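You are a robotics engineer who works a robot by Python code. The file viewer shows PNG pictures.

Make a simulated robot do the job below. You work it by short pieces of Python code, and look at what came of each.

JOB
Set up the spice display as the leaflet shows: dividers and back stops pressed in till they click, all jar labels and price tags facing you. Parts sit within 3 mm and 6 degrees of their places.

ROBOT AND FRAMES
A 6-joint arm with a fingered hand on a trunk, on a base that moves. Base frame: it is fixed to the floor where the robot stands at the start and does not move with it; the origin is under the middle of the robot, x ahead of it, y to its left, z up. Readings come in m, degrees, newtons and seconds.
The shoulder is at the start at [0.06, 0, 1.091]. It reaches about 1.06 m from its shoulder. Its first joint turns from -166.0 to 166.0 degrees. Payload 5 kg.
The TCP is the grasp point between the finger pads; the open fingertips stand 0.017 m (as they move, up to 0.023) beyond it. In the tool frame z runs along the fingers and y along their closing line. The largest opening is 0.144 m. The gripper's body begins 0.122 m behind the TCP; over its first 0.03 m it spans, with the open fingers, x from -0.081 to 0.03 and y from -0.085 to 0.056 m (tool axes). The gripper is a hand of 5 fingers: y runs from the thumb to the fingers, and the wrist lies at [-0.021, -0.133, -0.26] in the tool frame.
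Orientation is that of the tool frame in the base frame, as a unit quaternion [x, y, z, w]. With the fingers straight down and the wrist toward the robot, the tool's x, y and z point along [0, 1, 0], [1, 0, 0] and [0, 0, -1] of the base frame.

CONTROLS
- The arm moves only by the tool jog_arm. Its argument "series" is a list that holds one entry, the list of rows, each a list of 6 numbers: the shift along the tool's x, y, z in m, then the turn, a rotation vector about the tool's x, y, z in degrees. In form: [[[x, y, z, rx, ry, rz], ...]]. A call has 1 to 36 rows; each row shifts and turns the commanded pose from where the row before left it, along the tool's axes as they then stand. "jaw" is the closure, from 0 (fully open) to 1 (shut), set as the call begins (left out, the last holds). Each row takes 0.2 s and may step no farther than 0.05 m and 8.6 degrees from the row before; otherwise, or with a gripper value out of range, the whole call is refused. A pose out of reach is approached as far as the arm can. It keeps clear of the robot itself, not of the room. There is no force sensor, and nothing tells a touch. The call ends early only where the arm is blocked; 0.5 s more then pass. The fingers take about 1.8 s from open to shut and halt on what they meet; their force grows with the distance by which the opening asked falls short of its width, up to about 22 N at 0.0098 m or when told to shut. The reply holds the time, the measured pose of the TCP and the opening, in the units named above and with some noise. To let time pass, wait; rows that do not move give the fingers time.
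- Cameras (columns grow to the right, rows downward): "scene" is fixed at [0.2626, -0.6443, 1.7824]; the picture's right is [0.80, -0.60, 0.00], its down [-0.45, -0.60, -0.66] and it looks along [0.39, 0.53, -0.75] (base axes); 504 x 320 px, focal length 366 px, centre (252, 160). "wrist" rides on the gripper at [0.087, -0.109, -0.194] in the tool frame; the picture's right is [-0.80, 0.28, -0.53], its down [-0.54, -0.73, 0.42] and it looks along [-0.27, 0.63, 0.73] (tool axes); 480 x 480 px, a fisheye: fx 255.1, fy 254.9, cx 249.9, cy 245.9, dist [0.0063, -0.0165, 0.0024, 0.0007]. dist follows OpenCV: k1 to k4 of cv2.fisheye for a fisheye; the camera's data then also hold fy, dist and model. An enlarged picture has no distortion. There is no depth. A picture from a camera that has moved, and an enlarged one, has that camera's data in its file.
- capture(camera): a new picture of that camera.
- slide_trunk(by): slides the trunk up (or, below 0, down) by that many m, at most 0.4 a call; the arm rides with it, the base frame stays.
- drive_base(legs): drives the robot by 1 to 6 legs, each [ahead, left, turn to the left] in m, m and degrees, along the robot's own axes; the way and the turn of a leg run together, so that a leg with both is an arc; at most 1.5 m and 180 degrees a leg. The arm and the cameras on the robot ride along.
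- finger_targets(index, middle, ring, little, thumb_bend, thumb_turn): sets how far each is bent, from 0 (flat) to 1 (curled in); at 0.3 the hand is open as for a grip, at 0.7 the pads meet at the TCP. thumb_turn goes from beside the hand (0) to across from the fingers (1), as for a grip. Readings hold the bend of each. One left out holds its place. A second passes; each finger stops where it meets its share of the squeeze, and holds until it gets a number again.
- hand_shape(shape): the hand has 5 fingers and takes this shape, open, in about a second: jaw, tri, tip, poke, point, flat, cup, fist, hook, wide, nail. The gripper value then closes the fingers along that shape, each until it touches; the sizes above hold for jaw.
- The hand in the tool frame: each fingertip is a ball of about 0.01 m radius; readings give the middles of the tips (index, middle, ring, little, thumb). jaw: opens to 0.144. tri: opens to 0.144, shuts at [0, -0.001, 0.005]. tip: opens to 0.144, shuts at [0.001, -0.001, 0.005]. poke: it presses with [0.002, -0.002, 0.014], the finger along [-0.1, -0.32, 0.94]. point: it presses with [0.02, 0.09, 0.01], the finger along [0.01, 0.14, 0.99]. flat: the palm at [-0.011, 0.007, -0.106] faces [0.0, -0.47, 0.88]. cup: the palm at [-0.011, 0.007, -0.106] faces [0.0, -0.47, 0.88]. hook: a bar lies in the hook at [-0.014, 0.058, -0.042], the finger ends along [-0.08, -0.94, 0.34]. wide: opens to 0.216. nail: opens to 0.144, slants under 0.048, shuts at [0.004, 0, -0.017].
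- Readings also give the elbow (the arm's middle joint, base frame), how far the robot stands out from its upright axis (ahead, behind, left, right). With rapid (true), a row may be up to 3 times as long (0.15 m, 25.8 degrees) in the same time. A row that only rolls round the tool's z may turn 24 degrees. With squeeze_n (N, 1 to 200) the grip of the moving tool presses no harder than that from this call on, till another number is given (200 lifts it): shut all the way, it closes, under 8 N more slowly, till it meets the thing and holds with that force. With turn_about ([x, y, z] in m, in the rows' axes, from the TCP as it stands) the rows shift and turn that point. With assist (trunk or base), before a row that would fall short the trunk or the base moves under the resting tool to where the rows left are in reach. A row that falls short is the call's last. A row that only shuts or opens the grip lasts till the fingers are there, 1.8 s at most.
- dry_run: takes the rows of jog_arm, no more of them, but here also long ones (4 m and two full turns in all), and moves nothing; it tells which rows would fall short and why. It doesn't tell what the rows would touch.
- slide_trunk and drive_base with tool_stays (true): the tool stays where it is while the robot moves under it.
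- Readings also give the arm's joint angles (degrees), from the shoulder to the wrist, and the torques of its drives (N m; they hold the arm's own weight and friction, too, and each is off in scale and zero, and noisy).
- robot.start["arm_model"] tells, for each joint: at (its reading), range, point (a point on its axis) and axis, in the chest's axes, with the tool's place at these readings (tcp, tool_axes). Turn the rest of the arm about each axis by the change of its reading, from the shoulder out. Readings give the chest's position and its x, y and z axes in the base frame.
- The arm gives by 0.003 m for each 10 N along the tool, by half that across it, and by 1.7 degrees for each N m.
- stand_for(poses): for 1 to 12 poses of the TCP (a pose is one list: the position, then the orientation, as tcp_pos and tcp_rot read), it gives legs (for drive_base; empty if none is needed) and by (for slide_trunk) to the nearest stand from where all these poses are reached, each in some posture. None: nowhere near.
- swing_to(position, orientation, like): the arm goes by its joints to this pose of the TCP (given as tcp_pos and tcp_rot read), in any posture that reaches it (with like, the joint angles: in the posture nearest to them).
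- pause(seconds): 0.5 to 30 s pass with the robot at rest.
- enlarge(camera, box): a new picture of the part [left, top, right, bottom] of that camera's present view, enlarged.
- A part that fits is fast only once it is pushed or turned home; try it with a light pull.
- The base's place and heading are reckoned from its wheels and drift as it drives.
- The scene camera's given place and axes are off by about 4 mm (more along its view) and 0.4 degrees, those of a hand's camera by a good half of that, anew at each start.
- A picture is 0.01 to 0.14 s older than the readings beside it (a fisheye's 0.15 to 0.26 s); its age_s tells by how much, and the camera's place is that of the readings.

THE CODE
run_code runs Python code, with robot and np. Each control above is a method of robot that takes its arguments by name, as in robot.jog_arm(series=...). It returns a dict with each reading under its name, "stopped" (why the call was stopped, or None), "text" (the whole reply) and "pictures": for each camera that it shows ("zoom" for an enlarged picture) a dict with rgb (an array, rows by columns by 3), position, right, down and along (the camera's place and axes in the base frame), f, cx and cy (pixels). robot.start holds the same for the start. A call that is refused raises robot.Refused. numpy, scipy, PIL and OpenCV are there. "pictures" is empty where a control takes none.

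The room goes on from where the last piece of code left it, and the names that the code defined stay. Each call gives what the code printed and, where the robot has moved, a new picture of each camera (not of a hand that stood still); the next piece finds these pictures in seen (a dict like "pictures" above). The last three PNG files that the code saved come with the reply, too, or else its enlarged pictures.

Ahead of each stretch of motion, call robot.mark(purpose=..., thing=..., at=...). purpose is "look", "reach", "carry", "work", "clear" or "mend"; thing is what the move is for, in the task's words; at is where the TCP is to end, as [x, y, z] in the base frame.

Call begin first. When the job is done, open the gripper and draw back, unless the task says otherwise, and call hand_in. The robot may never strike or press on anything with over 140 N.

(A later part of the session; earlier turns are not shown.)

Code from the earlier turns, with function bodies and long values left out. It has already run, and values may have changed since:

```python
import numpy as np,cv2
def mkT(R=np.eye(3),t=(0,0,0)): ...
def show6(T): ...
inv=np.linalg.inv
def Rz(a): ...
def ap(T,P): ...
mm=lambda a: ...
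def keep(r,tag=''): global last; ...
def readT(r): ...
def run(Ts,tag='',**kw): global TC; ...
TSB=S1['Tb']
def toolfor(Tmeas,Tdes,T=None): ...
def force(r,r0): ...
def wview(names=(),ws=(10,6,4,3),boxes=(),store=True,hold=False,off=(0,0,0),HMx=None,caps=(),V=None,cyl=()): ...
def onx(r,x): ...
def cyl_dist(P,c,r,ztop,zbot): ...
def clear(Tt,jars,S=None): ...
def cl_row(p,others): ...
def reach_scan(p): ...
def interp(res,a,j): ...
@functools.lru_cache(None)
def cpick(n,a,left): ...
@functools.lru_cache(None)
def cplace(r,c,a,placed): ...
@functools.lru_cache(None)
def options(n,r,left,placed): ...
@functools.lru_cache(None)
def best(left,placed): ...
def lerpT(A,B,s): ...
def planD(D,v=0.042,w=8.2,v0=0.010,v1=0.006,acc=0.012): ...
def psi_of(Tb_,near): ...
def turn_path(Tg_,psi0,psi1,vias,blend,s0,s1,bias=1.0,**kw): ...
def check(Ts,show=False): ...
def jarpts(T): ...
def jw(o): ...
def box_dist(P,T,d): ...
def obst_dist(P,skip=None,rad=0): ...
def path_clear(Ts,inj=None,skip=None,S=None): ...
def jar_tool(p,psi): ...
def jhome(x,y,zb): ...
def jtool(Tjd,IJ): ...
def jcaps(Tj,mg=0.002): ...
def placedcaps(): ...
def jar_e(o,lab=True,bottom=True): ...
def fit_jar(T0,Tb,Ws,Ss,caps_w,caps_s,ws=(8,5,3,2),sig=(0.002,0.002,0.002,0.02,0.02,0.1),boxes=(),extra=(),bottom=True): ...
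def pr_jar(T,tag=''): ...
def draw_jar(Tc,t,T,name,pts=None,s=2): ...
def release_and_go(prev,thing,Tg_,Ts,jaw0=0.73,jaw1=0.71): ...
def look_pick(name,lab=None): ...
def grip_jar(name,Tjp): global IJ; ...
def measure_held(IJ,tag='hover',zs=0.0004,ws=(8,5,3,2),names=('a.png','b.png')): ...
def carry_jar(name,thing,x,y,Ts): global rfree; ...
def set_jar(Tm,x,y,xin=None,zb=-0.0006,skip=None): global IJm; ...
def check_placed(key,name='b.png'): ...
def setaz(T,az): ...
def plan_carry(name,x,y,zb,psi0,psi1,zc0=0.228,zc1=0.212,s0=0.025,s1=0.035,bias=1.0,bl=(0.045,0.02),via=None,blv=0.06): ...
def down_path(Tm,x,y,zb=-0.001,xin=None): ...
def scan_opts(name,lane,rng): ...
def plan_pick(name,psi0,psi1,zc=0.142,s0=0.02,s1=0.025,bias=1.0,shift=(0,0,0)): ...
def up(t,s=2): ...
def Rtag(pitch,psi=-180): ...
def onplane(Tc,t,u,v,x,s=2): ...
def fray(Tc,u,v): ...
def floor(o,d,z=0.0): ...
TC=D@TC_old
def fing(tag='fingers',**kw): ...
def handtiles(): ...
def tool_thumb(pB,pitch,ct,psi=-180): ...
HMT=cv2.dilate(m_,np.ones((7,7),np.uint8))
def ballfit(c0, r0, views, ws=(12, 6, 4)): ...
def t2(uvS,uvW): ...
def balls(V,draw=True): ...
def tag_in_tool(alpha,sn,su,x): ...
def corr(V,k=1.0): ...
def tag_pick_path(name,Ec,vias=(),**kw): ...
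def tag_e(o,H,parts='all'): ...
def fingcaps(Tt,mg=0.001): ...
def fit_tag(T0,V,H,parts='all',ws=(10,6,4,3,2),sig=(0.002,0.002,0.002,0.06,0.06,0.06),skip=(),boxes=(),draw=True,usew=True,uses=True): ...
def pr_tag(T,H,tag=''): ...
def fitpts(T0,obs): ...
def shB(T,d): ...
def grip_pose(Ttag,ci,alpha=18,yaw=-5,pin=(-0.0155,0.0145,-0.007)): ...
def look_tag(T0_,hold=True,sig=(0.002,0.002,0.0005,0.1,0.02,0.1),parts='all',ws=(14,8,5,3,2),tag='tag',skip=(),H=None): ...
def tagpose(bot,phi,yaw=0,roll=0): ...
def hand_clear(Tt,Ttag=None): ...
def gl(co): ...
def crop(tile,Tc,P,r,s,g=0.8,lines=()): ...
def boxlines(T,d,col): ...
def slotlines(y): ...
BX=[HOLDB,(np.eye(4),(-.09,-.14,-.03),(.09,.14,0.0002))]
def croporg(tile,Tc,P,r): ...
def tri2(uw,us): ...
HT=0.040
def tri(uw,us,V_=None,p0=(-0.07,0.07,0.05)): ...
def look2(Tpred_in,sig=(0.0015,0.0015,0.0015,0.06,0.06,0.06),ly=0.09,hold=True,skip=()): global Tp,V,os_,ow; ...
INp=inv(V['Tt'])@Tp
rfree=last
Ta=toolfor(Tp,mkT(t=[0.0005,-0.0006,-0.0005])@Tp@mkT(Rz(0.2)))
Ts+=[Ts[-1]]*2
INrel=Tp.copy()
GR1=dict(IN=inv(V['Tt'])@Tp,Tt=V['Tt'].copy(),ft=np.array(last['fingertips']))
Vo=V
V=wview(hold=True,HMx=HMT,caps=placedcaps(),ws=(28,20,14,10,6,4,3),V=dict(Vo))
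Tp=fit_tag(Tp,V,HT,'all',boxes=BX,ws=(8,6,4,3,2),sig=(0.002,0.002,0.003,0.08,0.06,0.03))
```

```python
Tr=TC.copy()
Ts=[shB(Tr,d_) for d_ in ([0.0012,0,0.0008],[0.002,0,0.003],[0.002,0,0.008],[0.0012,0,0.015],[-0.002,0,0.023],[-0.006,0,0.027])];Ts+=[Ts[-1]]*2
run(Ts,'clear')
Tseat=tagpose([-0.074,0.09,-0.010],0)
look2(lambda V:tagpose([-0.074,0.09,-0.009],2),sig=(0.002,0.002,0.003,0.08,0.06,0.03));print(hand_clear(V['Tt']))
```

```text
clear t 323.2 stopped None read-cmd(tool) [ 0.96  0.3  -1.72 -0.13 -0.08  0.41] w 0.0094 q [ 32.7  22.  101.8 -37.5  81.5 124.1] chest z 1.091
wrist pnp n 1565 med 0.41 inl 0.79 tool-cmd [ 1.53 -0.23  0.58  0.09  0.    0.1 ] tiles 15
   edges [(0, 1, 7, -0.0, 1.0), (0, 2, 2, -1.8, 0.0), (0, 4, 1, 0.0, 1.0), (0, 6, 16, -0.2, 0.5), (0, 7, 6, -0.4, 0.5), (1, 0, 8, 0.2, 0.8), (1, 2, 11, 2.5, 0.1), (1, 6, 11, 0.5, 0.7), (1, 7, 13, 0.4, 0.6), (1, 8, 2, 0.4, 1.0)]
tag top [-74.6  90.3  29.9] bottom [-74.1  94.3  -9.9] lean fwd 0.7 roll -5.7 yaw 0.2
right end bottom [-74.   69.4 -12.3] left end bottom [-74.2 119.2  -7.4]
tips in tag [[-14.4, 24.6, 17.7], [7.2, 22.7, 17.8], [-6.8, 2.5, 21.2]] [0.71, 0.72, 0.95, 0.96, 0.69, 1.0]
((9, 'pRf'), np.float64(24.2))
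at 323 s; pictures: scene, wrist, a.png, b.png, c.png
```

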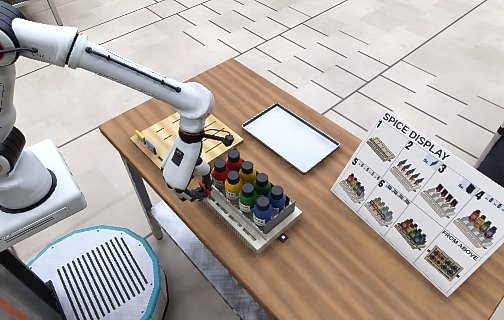

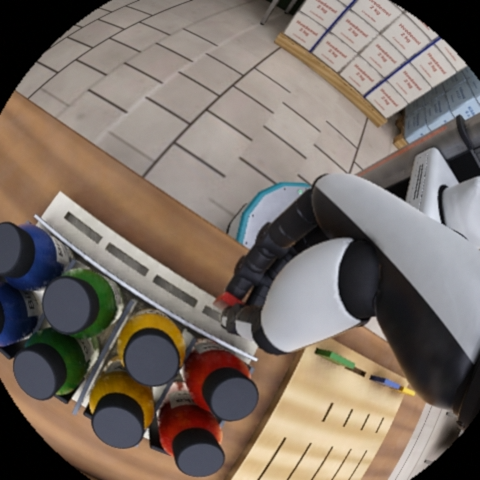

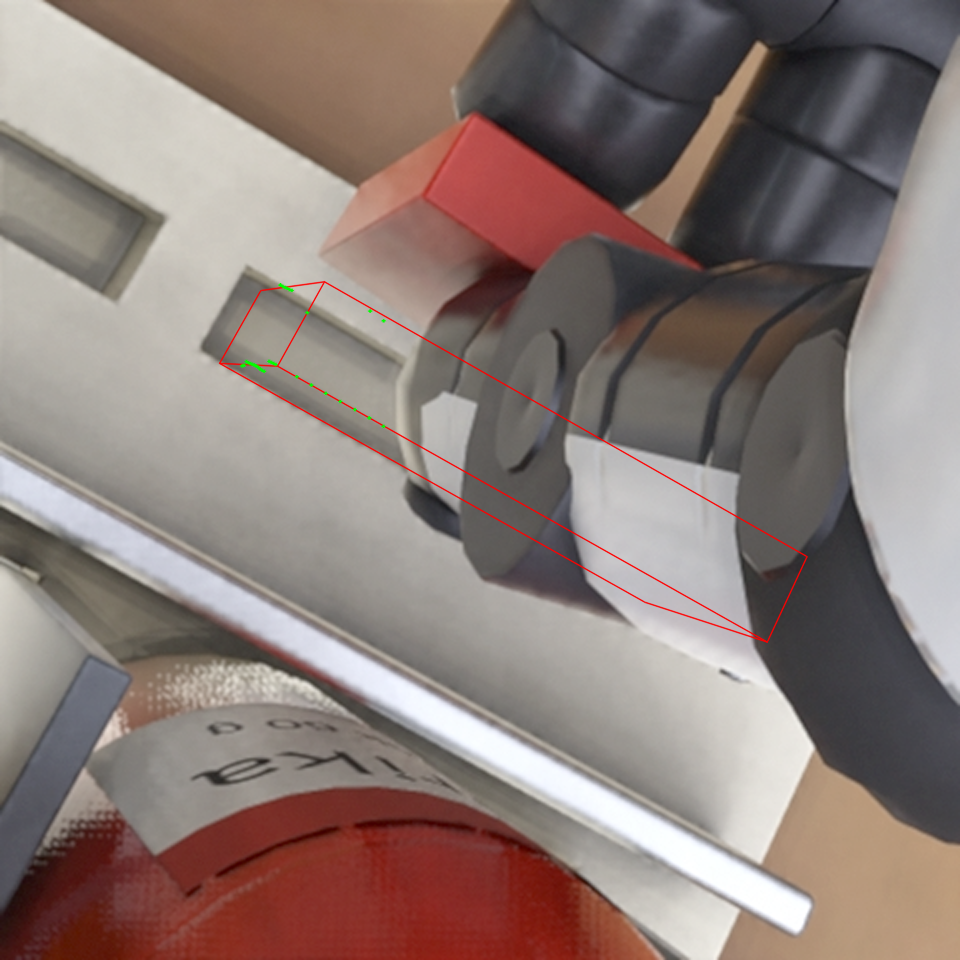

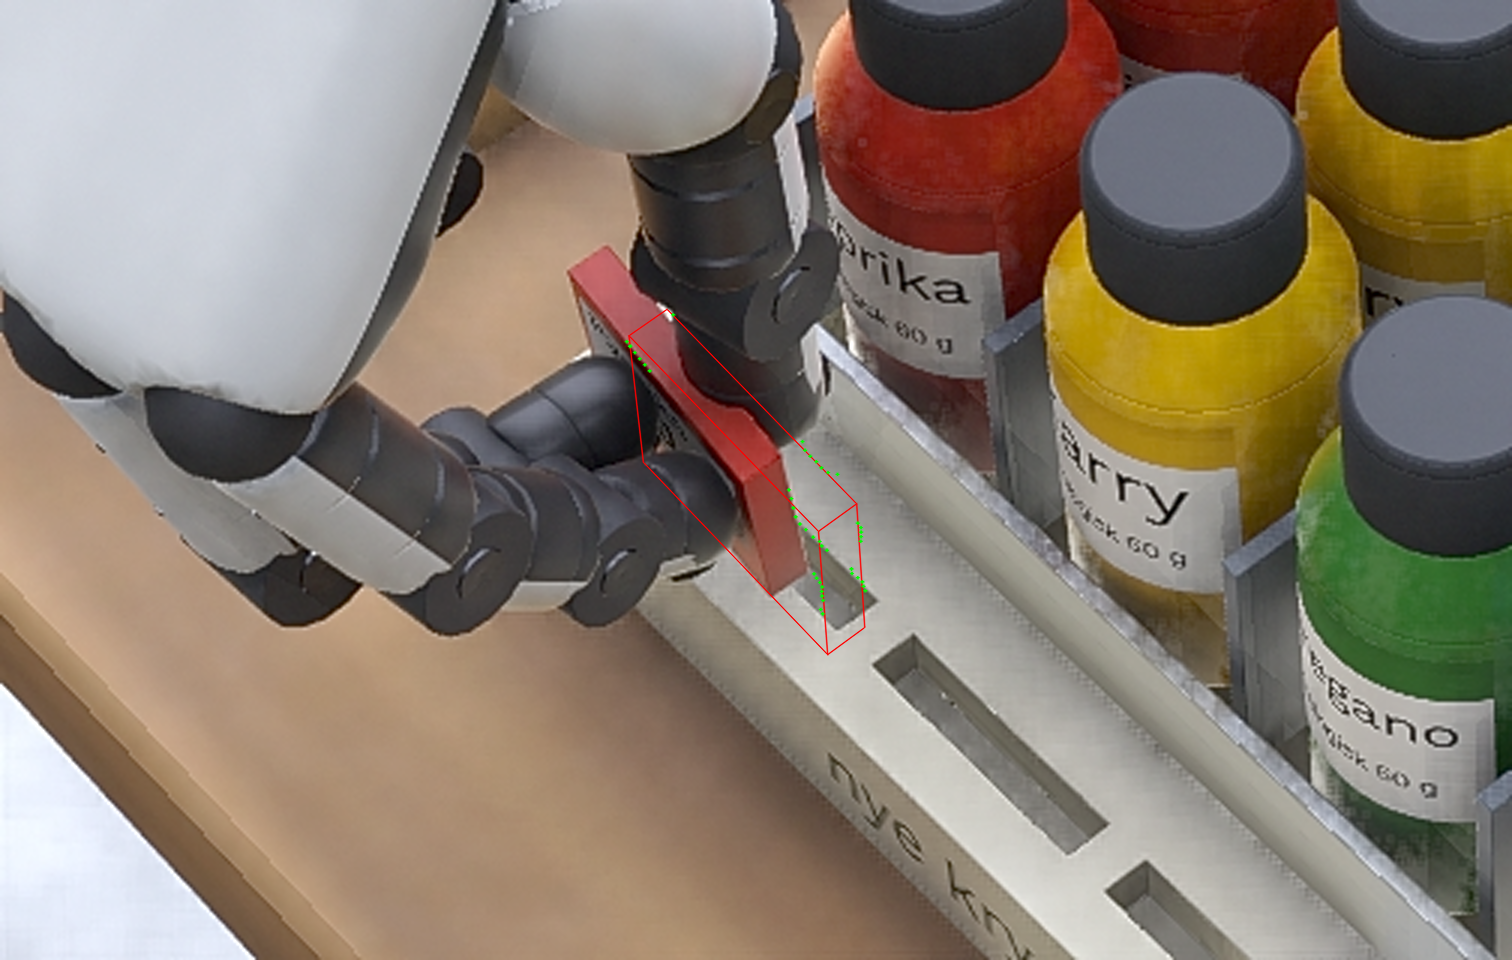

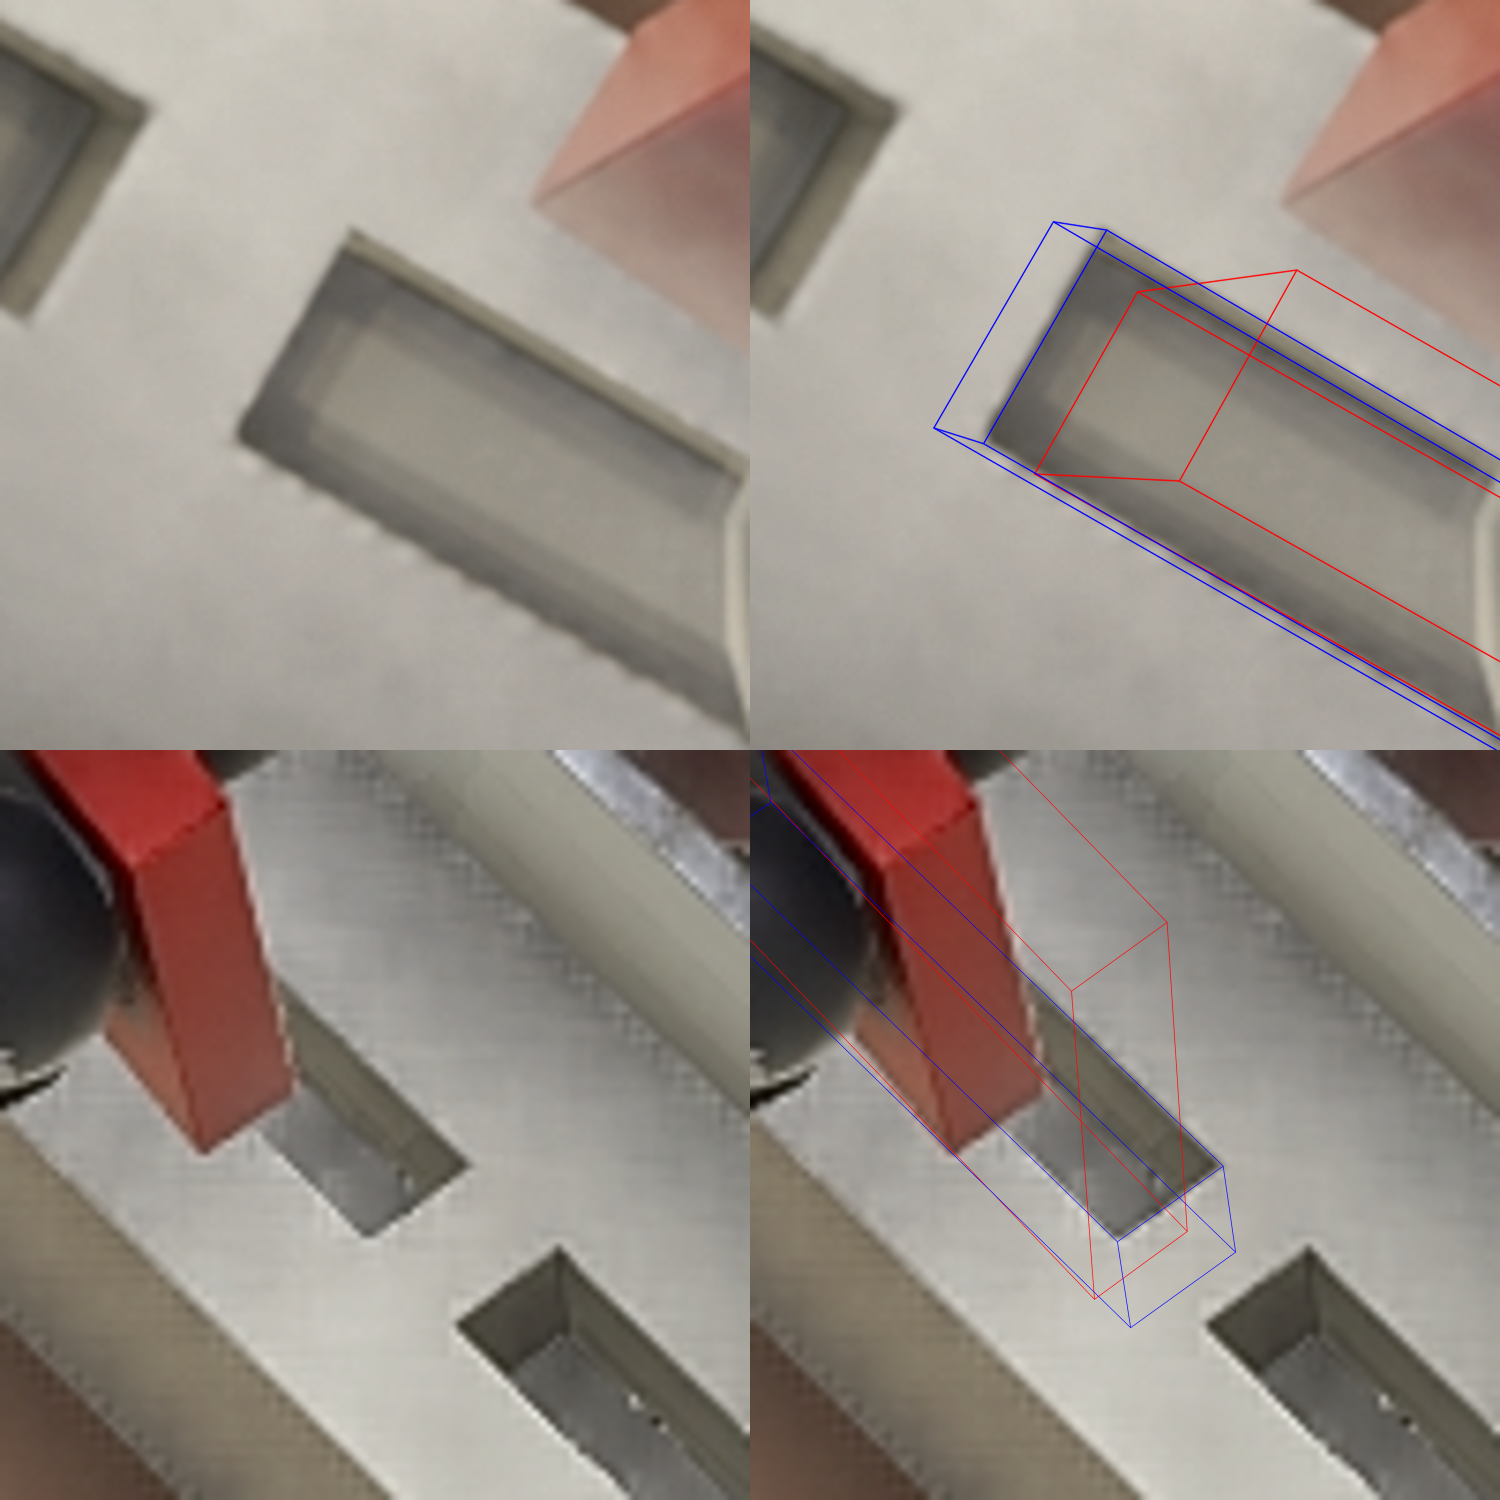

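```python
print(np.array(last['fingertips'])*1000,last['width'])
obs_=[(V['Tb'],V['Wg'],2,[-.025,.004,0],(474,114)),(V['Tb'],V['Wg'],2,[-.025,-.004,0],(426,196)),(V['Tb'],V['Wg'],2,[-.025,-.004,-HT],(321,254)),
(TSB,V['Sg'],3,[-.025,.004,0],(743,480)),(TSB,V['Sg'],3,[-.025,-.004,0],(780,455)),(TSB,V['Sg'],3,[.025,-.004,0],(606,246)),(TSB,V['Sg'],3,[.025,.004,0],(568,271)),(TSB,V['Sg'],3,[-.025,.004,-HT],(772,595))]
Tq=fitpts(tagpose([-0.083,0.09,0.018],6),obs_);pr_tag(Tq,HT,'pts')
look2(lambda V:Tq,sig=(0.001,0.001,0.001,0.04,0.04,0.04));print(hand_clear(V['Tt']))
print('in-hand vs first grip',show6(inv(GR1['IN'])@inv(V['Tt'])@Tp))
```

```text
[[  7.1   6.    2.4]
 [-14.2   2.8   0.1]
 [-34.6 -10.  -79.1]
 [-51.4 -11.5 -88.5]
 [  0.5 -16.5   5.3]] 0.0094
res [ 3.1 -2.5 -2.7  2.4 -2.1  1.  -1.3  2.2  3.  -0.9 -0.1 -2.9 -3.  -0.9 -2.1  2.8]
pts top [-87.4  87.   60.4] bottom [-83.4  90.9  20.8] lean fwd 5.3 roll -6.0 yaw -3.6
wrist pnp n 1565 med 0.41 inl 0.79 tool-cmd [ 1.53 -0.22  0.59  0.1   0.01  0.1 ] tiles 15
   edges [(0, 0, 7, 0.3, 1.0), (0, 1, 7, -0.4, 0.9), (0, 2, 16, -1.3, 0.4), (0, 3, 5, 0.2, 1.0), (0, 4, 5, -0.2, 0.8), (0, 6, 26, 0.8, 0.6), (0, 7, 26, -0.2, 1.0), (1, 0, 19, 0.1, 0.6), (1, 1, 8, 0.0, 1.0), (1, 2, 33, -0.1, 1.0), (1, 3, 5, -0.2, 1.0), (1, 4, 5, -0.3, 1.0), (1, 5, 5, -0.1, 1.0), (1, 6, 26, -0.4, 0.8), (1, 7, 24, 0.0, 0.9), (1, 8, 16, 0.4, 1.0)]
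tag top [-87.2  87.   60.1] bottom [-83.   90.8  20.5] lean fwd 5.7 roll -5.9 yaw -4.4
right end bottom [-84.9  66.   18. ] left end bottom [-81.  115.6  23.1]
tips in tag [[-15.1, 12.4, -11.7], [6.6, 12.2, -11.7], [-5.8, -9.3, -10.3]] [0.71, 0.72, 0.95, 0.96, 0.69, 1.0]
((9, 'pRf'), np.float64(24.2))
in-hand vs first grip [-2.72  3.82 -0.01 -1.83 -4.23 -4.5 ]
at 323 s; pictures: a.png, b.png, c.png
```

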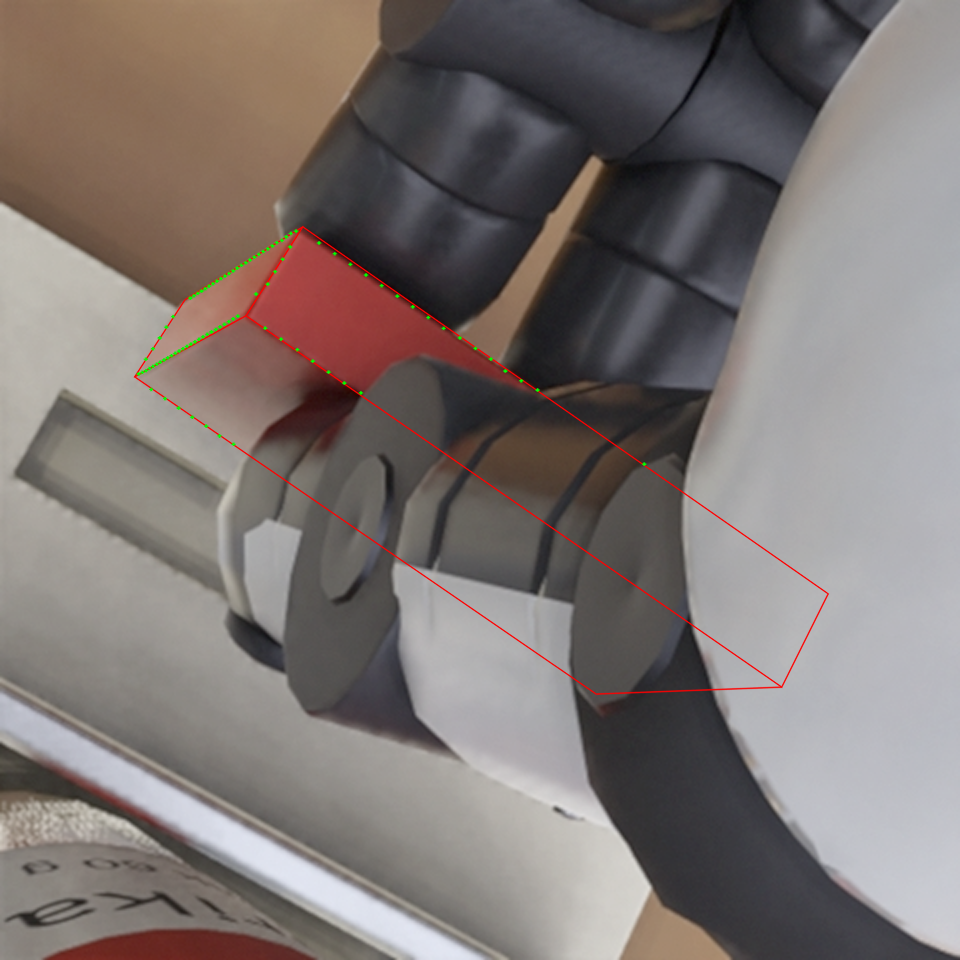

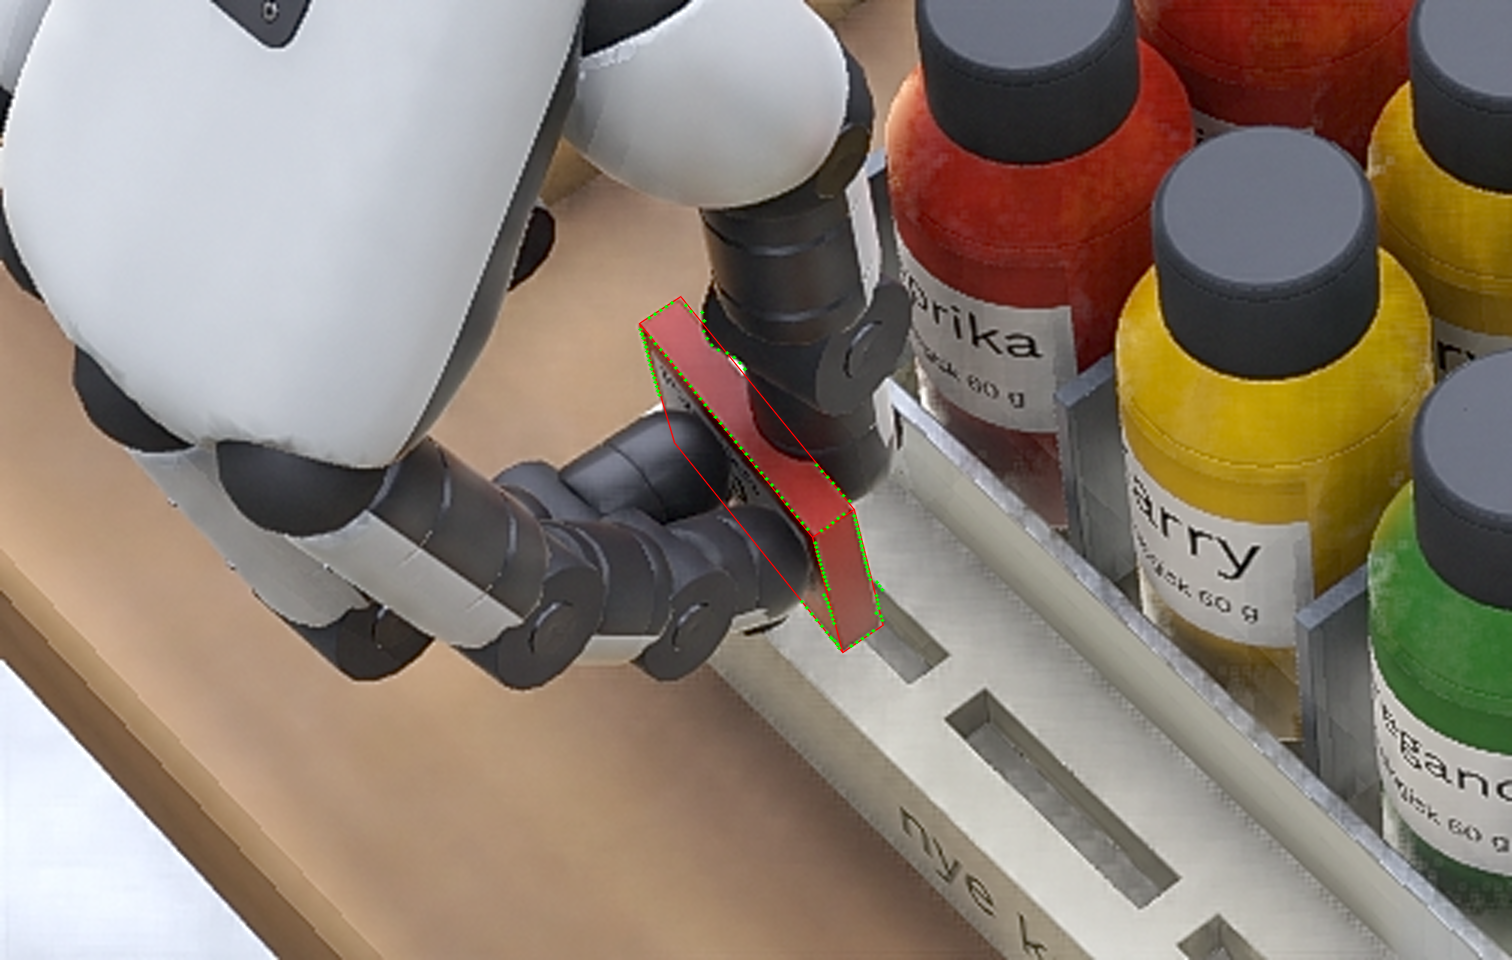

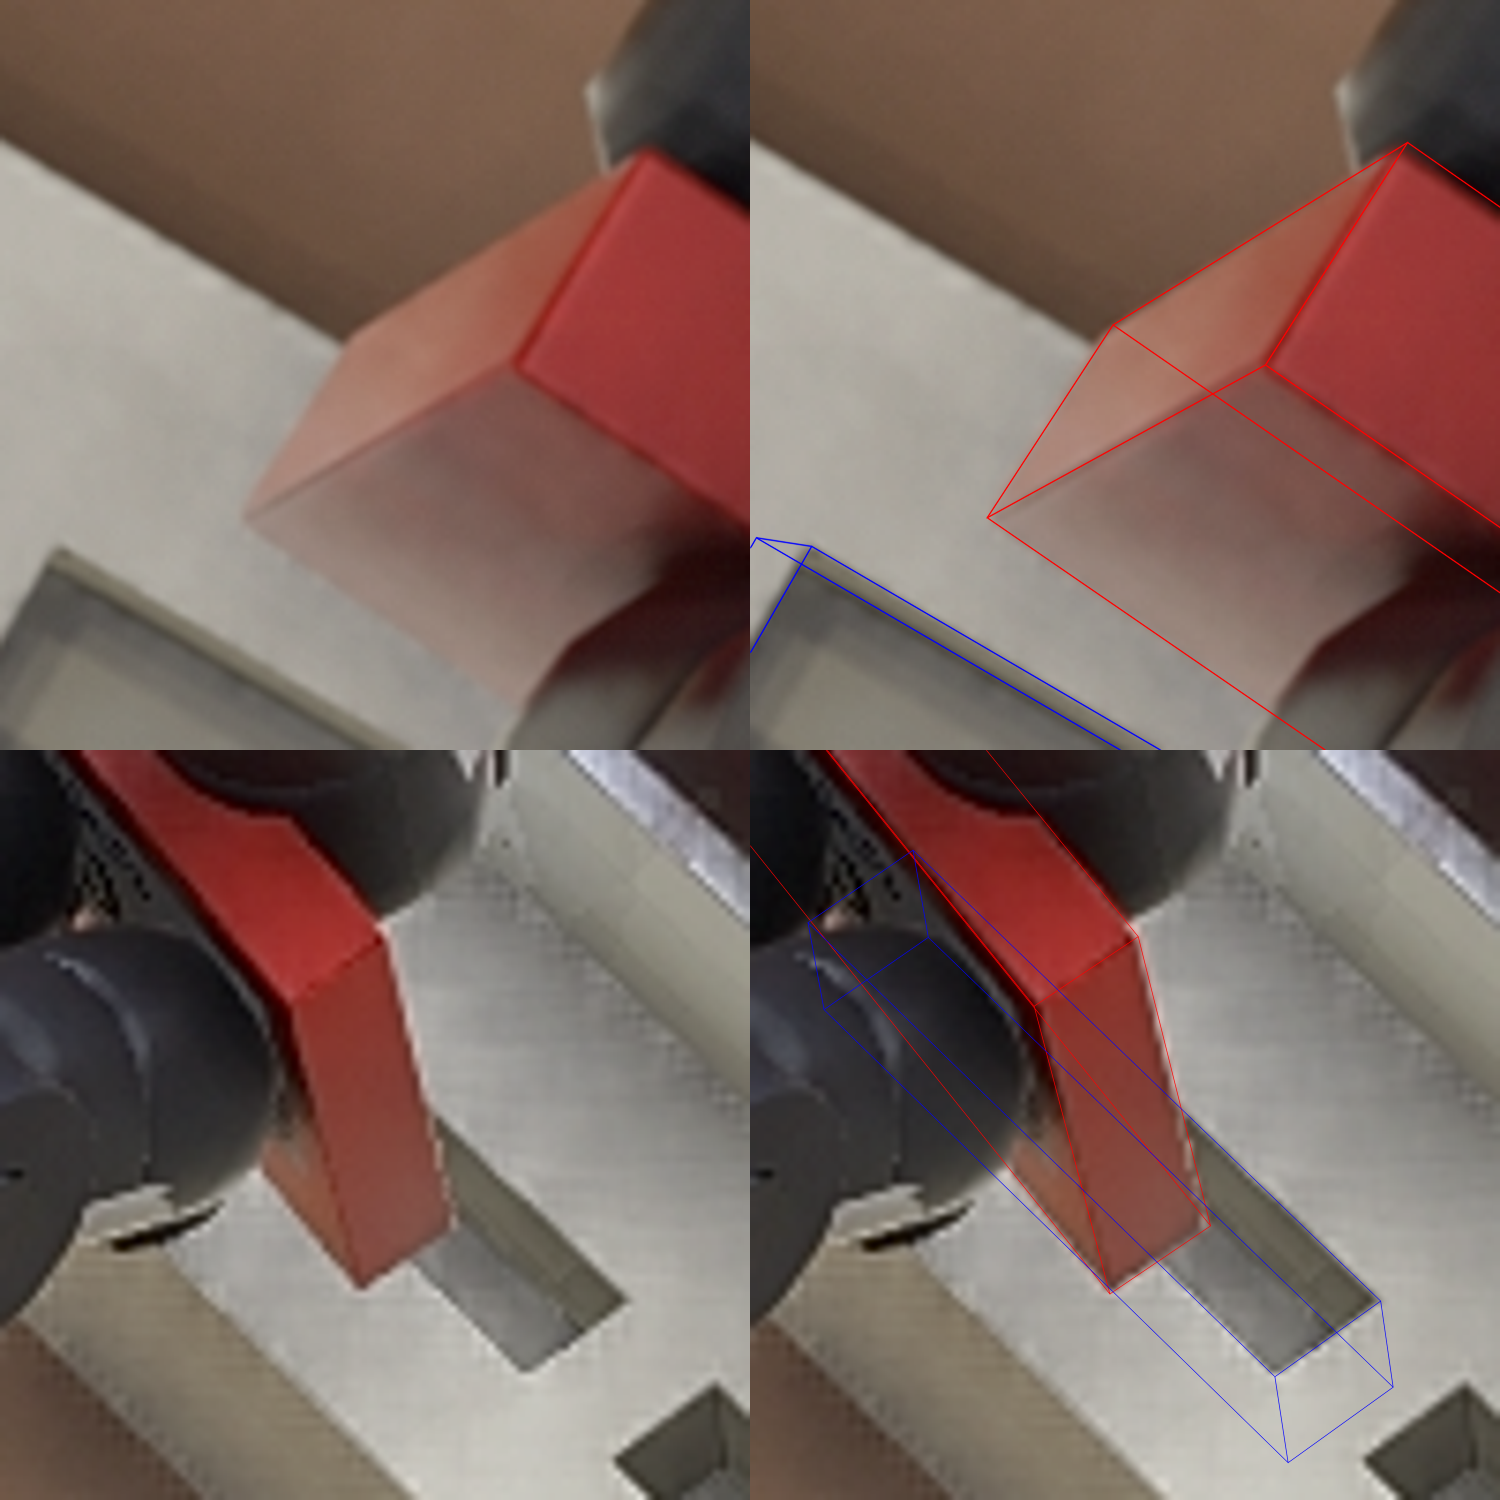

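```python
ipd,r_=tri((355,528),(860,348));print('IP disc',mm(ipd),r_,'tool',mm(ap(inv(V['Tt']),ipd)))
nl,r_=tri((228,628),(898,432));print('nail',mm(nl),r_,'tool',mm(ap(inv(V['Tt']),nl)))
mpd,r_=tri((640,580),(843,160));print('MP?',mm(mpd),r_,'tool',mm(ap(inv(V['Tt']),mpd)))
ft=np.array(last['fingertips']);print('thumb',mm(ap(V['Tt'],ft[4])),mm(ft[4]),'pitch',np.degrees(np.arcsin(V['Tt'][0,2])).round(1))
for phi in (5,6,7):
    for e_ in (7,):
        Td=tagpose([-0.074+e_/2000*np.tan(np.radians(phi)),0.09,-e_/1000],phi,roll=-1.5);M_=Td@inv(Tp)
        print(phi,e_,'IP',mm(ap(M_,ipd)),'nail',mm(ap(M_,nl)),'tips',mm(ap(M_@V['Tt'],ft[[0,1,4]])).tolist(),hand_clear(M_@V['Tt']))
        print([(mm(b),obst_dist(np.linspace(a,b,8),None,q)) for a,b,q in fingcaps(M_@V['Tt'],mg=0)[6:]])
path_clear([toolfor(Tp,Td)])
```

```text
IP disc [-74.   69.3  82.4] [ 0.6 -0.   2.2  0.8] tool [ 14.3 -30.  -23.3]
nail [-65.8  75.2  47.6] [ 0.6 -0.1  1.7  0.5] tool [  6.8 -26.2  11.9]
MP? [-74.4  67.5 131.9] [-0.2 -0.  -0.8 -0.4] tool [ 18.5 -46.  -70. ]
thumb [-77.3  81.4  50.3] [  0.5 -16.5   5.3] pitch 19.6
5 7 IP [-62.3  74.1  56.1] nail [-55.1  77.9  20.8] tips [[-88.5, 74.2, 19.8], [-88.3, 95.9, 20.3], [-67.0, 83.4, 23.3]] ((-2, 'pRf'), np.float64(1.7))
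[(array([-60.3,  88.7,  55.4]), (0, 'pRf')), (array([-60.8,  93.6,  54.7]), (-2, 'pRf')), (array([-60. ,  94.4, 100.4]), (-2, 'pRf')), (array([-61.3,  94.8, 104.2]), (3, 'pRf')), (array([-71.8, 100.9, 137.2]), (8, 'pRf'))]
6 7 IP [-63.4  74.1  56.3] nail [-55.5  77.9  21.2] tips [[-88.9, 74.2, 19.5], [-88.7, 95.9, 20.0], [-67.5, 83.4, 23.4]] ((-1, 'pRf'), np.float64(2.3))
[(array([-61.4,  88.7,  55.6]), (1, 'pRf')), (array([-61.8,  93.6,  55. ]), (-1, 'pRf')), (array([-61.8,  94.4, 100.7]), (-1, 'pRf')), (array([-63.2,  94.8, 104.4]), (5, 'pRf')), (array([-74.3, 100.9, 137.2]), (10, 'pRf'))]
7 7 IP [-64.4  74.1  56.5] nail [-55.9  77.9  21.5] tips [[-89.3, 74.2, 19.2], [-89.1, 95.9, 19.7], [-68.0, 83.4, 23.5]] ((0, 'pRf'), np.float64(2.9))
[(array([-62.4,  88.7,  55.8]), (2, 'pRf')), (array([-62.8,  93.6,  55.2]), (0, 'pRf')), (array([-63.6,  94.4, 100.8]), (0, 'pRf')), (array([-65. ,  94.7, 104.6]), (6, 'pRf')), (array([-76.7, 100.9, 137.1]), (12, 'pRf'))]
 hand -9pRf
at 323 s; pictures: none, as the robot has not moved
```

```python
Td=tagpose([-0.0743,0.0899,0.003],6.5,roll=-1.2)
Tg=toolfor(Tp,Td);INp=inv(V['Tt'])@Tp
robot.mark(purpose='mend',thing='red price tag',at=shB(Tg,[0,0,-0.009])[:3,3].tolist())
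Ts=[shB(lerpT(TC,Tg,0.25),[-0.0008,0,0.001]),shB(lerpT(TC,Tg,0.62),[-0.001,0,0.0015]),shB(lerpT(TC,Tg,0.92),[0,0,0.0008]),Tg,Tg,Tg]
if check(Ts):
    run(Ts,'align')
    look2(INp);print('in-hand change',show6(inv(INp)@inv(V['Tt'])@Tp),mm(last['fingertips'][4]))
```

```text
rows 6 end [ 30.  22. 106. -40.  73. 130.] max step [1. 0. 1. 1. 3. 2.] min|j5| 73.0 elbow 102.0 106.0 err 0.0
every row is in reach
align t 324.5 stopped None read-cmd(tool) [-1.09  1.23 -2.83 -0.25 -0.11  0.01] w 0.0094 q [ 30.2  21.6 105.8 -39.6  73.3 129.6] chest z 1.0911
wrist pnp n 1163 med 0.28 inl 0.81 tool-cmd [ 1.06 -0.4   1.22  0.09 -0.02 -0.11] tiles 15
   edges [(0, 0, 7, 0.3, 1.0), (0, 1, 7, -1.4, 0.0), (0, 2, 16, -0.6, 0.8), (0, 3, 5, 0.8, 0.8), (0, 4, 5, 0.2, 1.0), (0, 6, 26, 0.4, 0.9), (0, 7, 26, -0.5, 1.0), (1, 0, 19, 0.2, 0.8), (1, 1, 9, 0.0, 0.6), (1, 2, 33, -0.1, 1.0), (1, 3, 5, -0.2, 1.0), (1, 4, 5, -0.0, 0.8), (1, 5, 5, 0.1, 1.0), (1, 6, 26, -0.6, 1.0), (1, 7, 26, -0.0, 1.0), (1, 8, 14, 0.3, 1.0)]
tag top [-78.4  89.3  41.9] bottom [-74.1  90.6   2.2] lean fwd 6.3 roll -1.8 yaw 0.1
right end bottom [-74.   65.6   1.4] left end bottom [-74.1 115.6   2.9]
tips in tag [[-15.1, 12.3, -11.3], [6.6, 12.2, -11.6], [-5.7, -9.3, -10.0]] [0.71, 0.72, 0.95, 0.96, 0.69, 1.0]
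in-hand change [-0.18 -0.04 -0.22  0.19 -0.58 -0.2 ] [  0.5 -16.5   5.3]
at 325 s; pictures: scene, wrist, a.png, b.png, c.png
```

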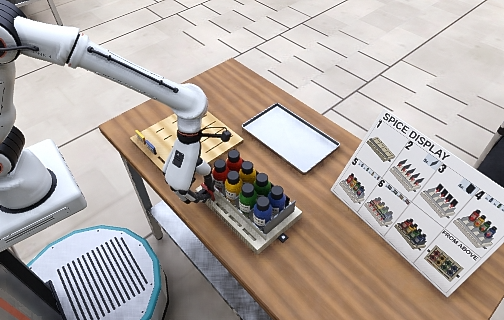

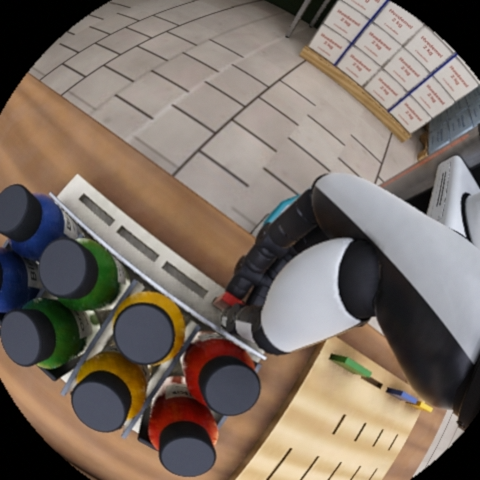

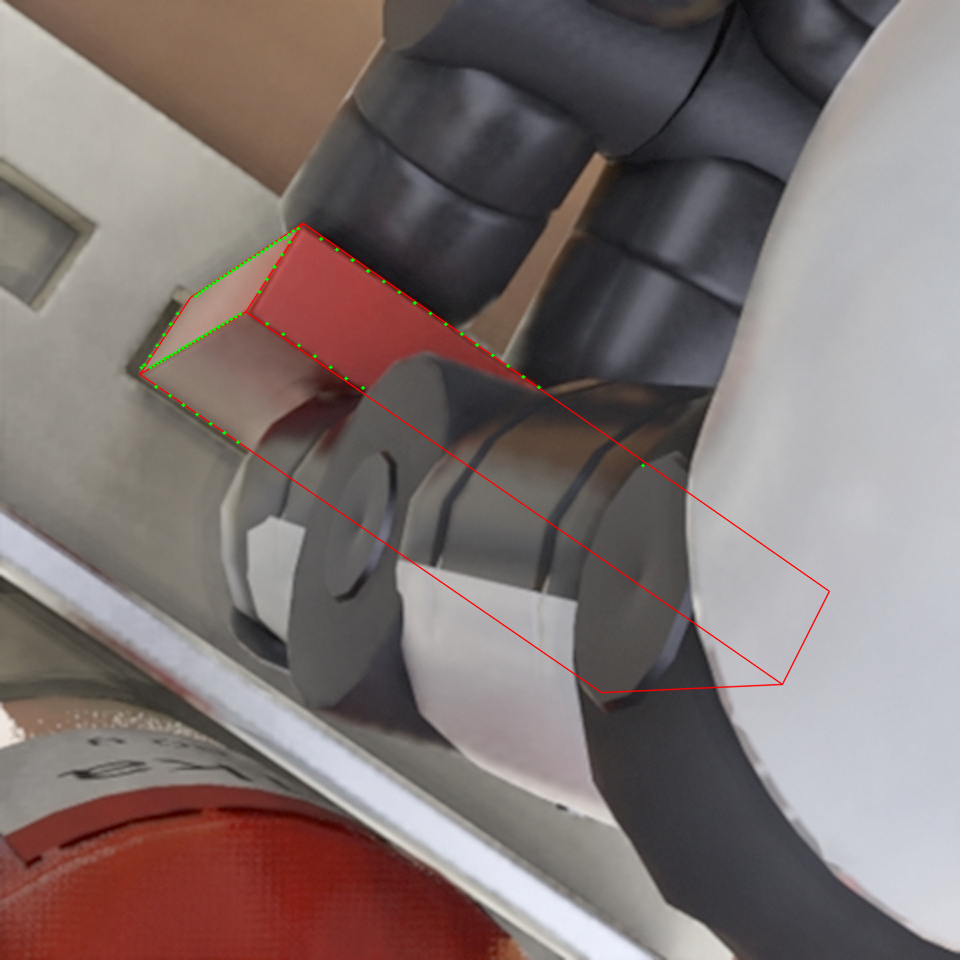

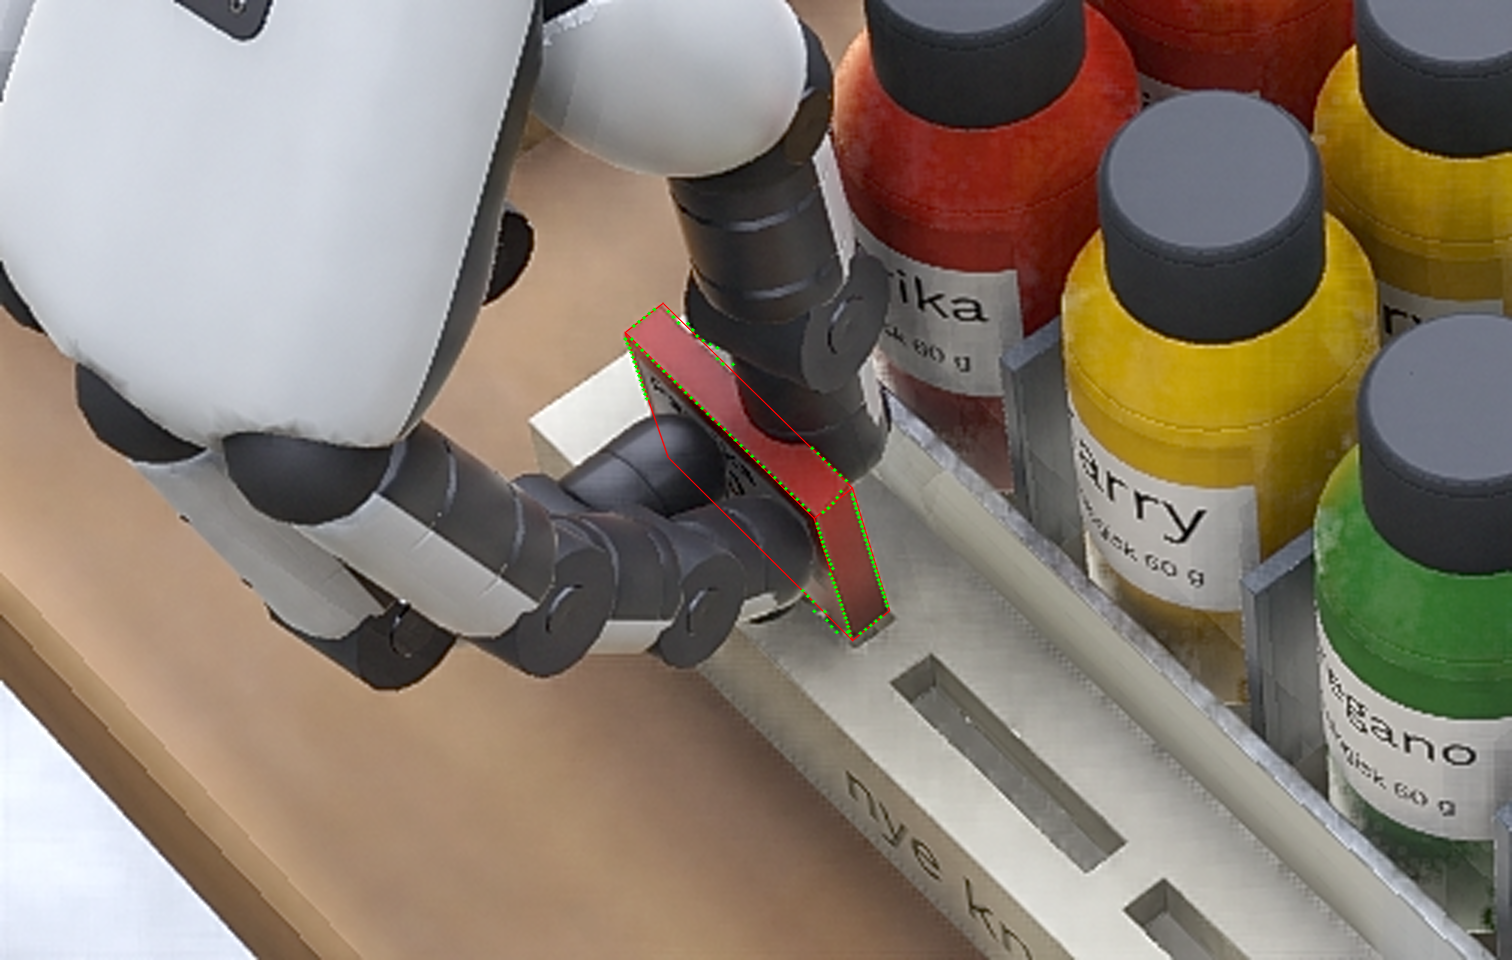

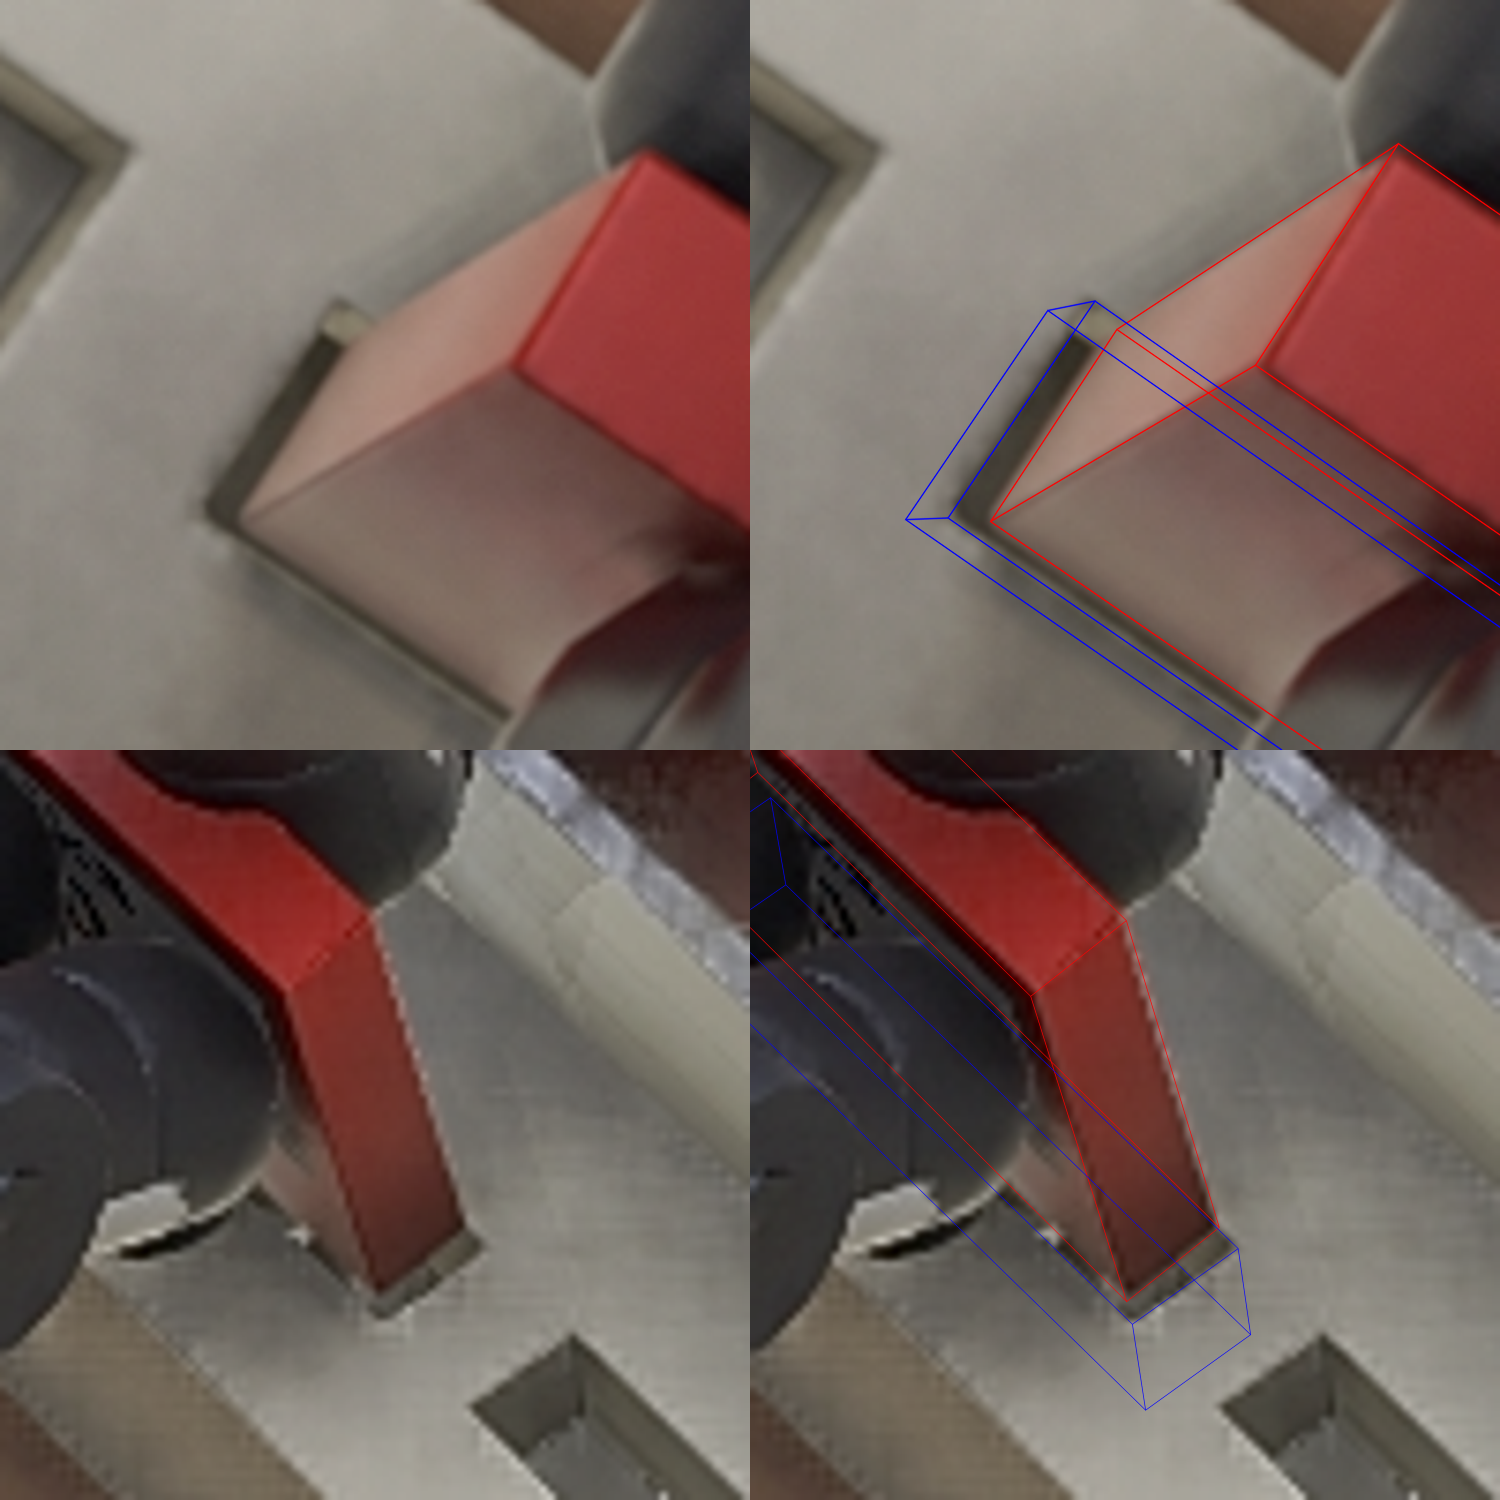

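```python
INp=inv(V['Tt'])@Tp;rfree=last
Ta=shB(TC,[0.0,-0.0007,-0.0002])
Ts=[Ta,shB(Ta,[0,0,-0.0008]),shB(Ta,[0,0,-0.0022]),shB(Ta,[0.0001,0,-0.0042]),shB(Ta,[0.0002,0,-0.0068]),shB(Ta,[0.0003,0,-0.0088])];Ts+=[Ts[-1]]*2
run(Ts,'insert');print('force',force(last,rfree))
look2(INp);ch=show6(inv(INp)@inv(V['Tt'])@Tp);print('in-hand change',ch)
if ap(Tp,[0,0,-HT])[2]<-0.005 and abs(np.array(ch)[:3]).max()<1.0:
    INrel=Tp.copy();Trel=V['Tt'].copy()
    robot.mark(purpose='clear',thing='red price tag',at=shB(TC,[-0.006,0.0,0.027])[:3,3].tolist())
    fing('release',index=0.66,middle=0.66);print('force',force(last,rfree))
    look2(lambda V:INrel,sig=(0.002,0.002,0.003,0.08,0.06,0.03));print(hand_clear(V['Tt']),'hand moved',mm(V['Tt'][:3,3]-Trel[:3,3]))
```

```text
insert t 326.2 stopped None read-cmd(tool) [ 0.    1.8  -0.19 -0.19  0.01  0.16] w 0.0095 q [ 30.2  22.5 106.  -39.4  72.  130.4] chest z 1.0911
force [-0.1  0.3  0.8]
wrist pnp n 1213 med 0.37 inl 0.77 tool-cmd [ 1.14 -0.32  1.55  0.13 -0.04 -0.05] tiles 16
   edges [(0, 1, 6, -2.1, 0.3), (0, 2, 16, -0.2, 1.0), (0, 4, 5, 0.1, 1.0), (0, 6, 21, 0.6, 1.0), (0, 7, 21, -0.4, 1.0), (1, 0, 19, -0.1, 0.8), (1, 2, 32, -0.1, 1.0), (1, 4, 5, -0.3, 0.6), (1, 5, 5, -0.2, 1.0), (1, 6, 22, -0.5, 1.0), (1, 7, 21, -0.2, 1.0), (1, 8, 15, 0.2, 1.0)]
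tag top [-77.8  88.6  32.7] bottom [-73.9  90.   -7.1] lean fwd 5.6 roll -2.0 yaw -0.3
right end bottom [-74.   65.   -7.9] left end bottom [-73.8 114.9  -6.2]
tips in tag [[-15.3, 12.4, -11.5], [6.4, 12.4, -11.9], [-5.7, -9.2, -9.9]] [0.71, 0.72, 0.95, 0.96, 0.69, 1.0]
in-hand change [ 0.08 -0.27  0.1   0.67 -0.15 -0.35]
release t 327.5 None w 0.0183 [0.67, 0.67, 0.95, 0.96, 0.69, 1.0] [[8.4, 16.5, 5.5], [-13.4, 15.7, 5.3], [-34.6, -10.0, -79.1], [-51.4, -11.5, -88.5], [0.0, -14.8, 4.6]]
force [-3.3  0.3 -2.3]
wrist pnp n 683 med 0.45 inl 0.82 tool-cmd [ 1.33  0.24  0.24  0.03 -0.05 -0.07] tiles 16
   edges [(0, 1, 1, -0.3, 1.0), (0, 2, 4, -1.5, 0.2), (0, 4, 1, -0.3, 1.0), (0, 6, 21, 1.0, 0.4), (0, 7, 23, -0.5, 0.7), (1, 0, 17, -0.1, 0.6), (1, 2, 33, -0.3, 1.0), (1, 4, 5, 0.2, 1.0), (1, 5, 5, -0.2, 1.0), (1, 6, 23, -0.6, 1.0), (1, 7, 22, -0.3, 1.0), (1, 8, 23, 0.1, 1.0)]
tag top [-78.8  88.   34. ] bottom [-74.5  88.8  -5.8] lean fwd 6.2 roll -1.1 yaw -0.5
right end bottom [-74.7  63.8  -6.2] left end bottom [-74.2 113.8  -5.3]
tips in tag [[-17.9, 21.7, -17.1], [3.7, 23.6, -19.7], [-4.8, -7.2, -10.2]] [0.67, 0.67, 0.95, 0.96, 0.69, 1.0]
((2, 'pRf'), np.float64(5.5)) hand moved [-1.  -0.1  1.1]
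at 327 s; pictures: scene, wrist, a.png, b.png, c.png
```

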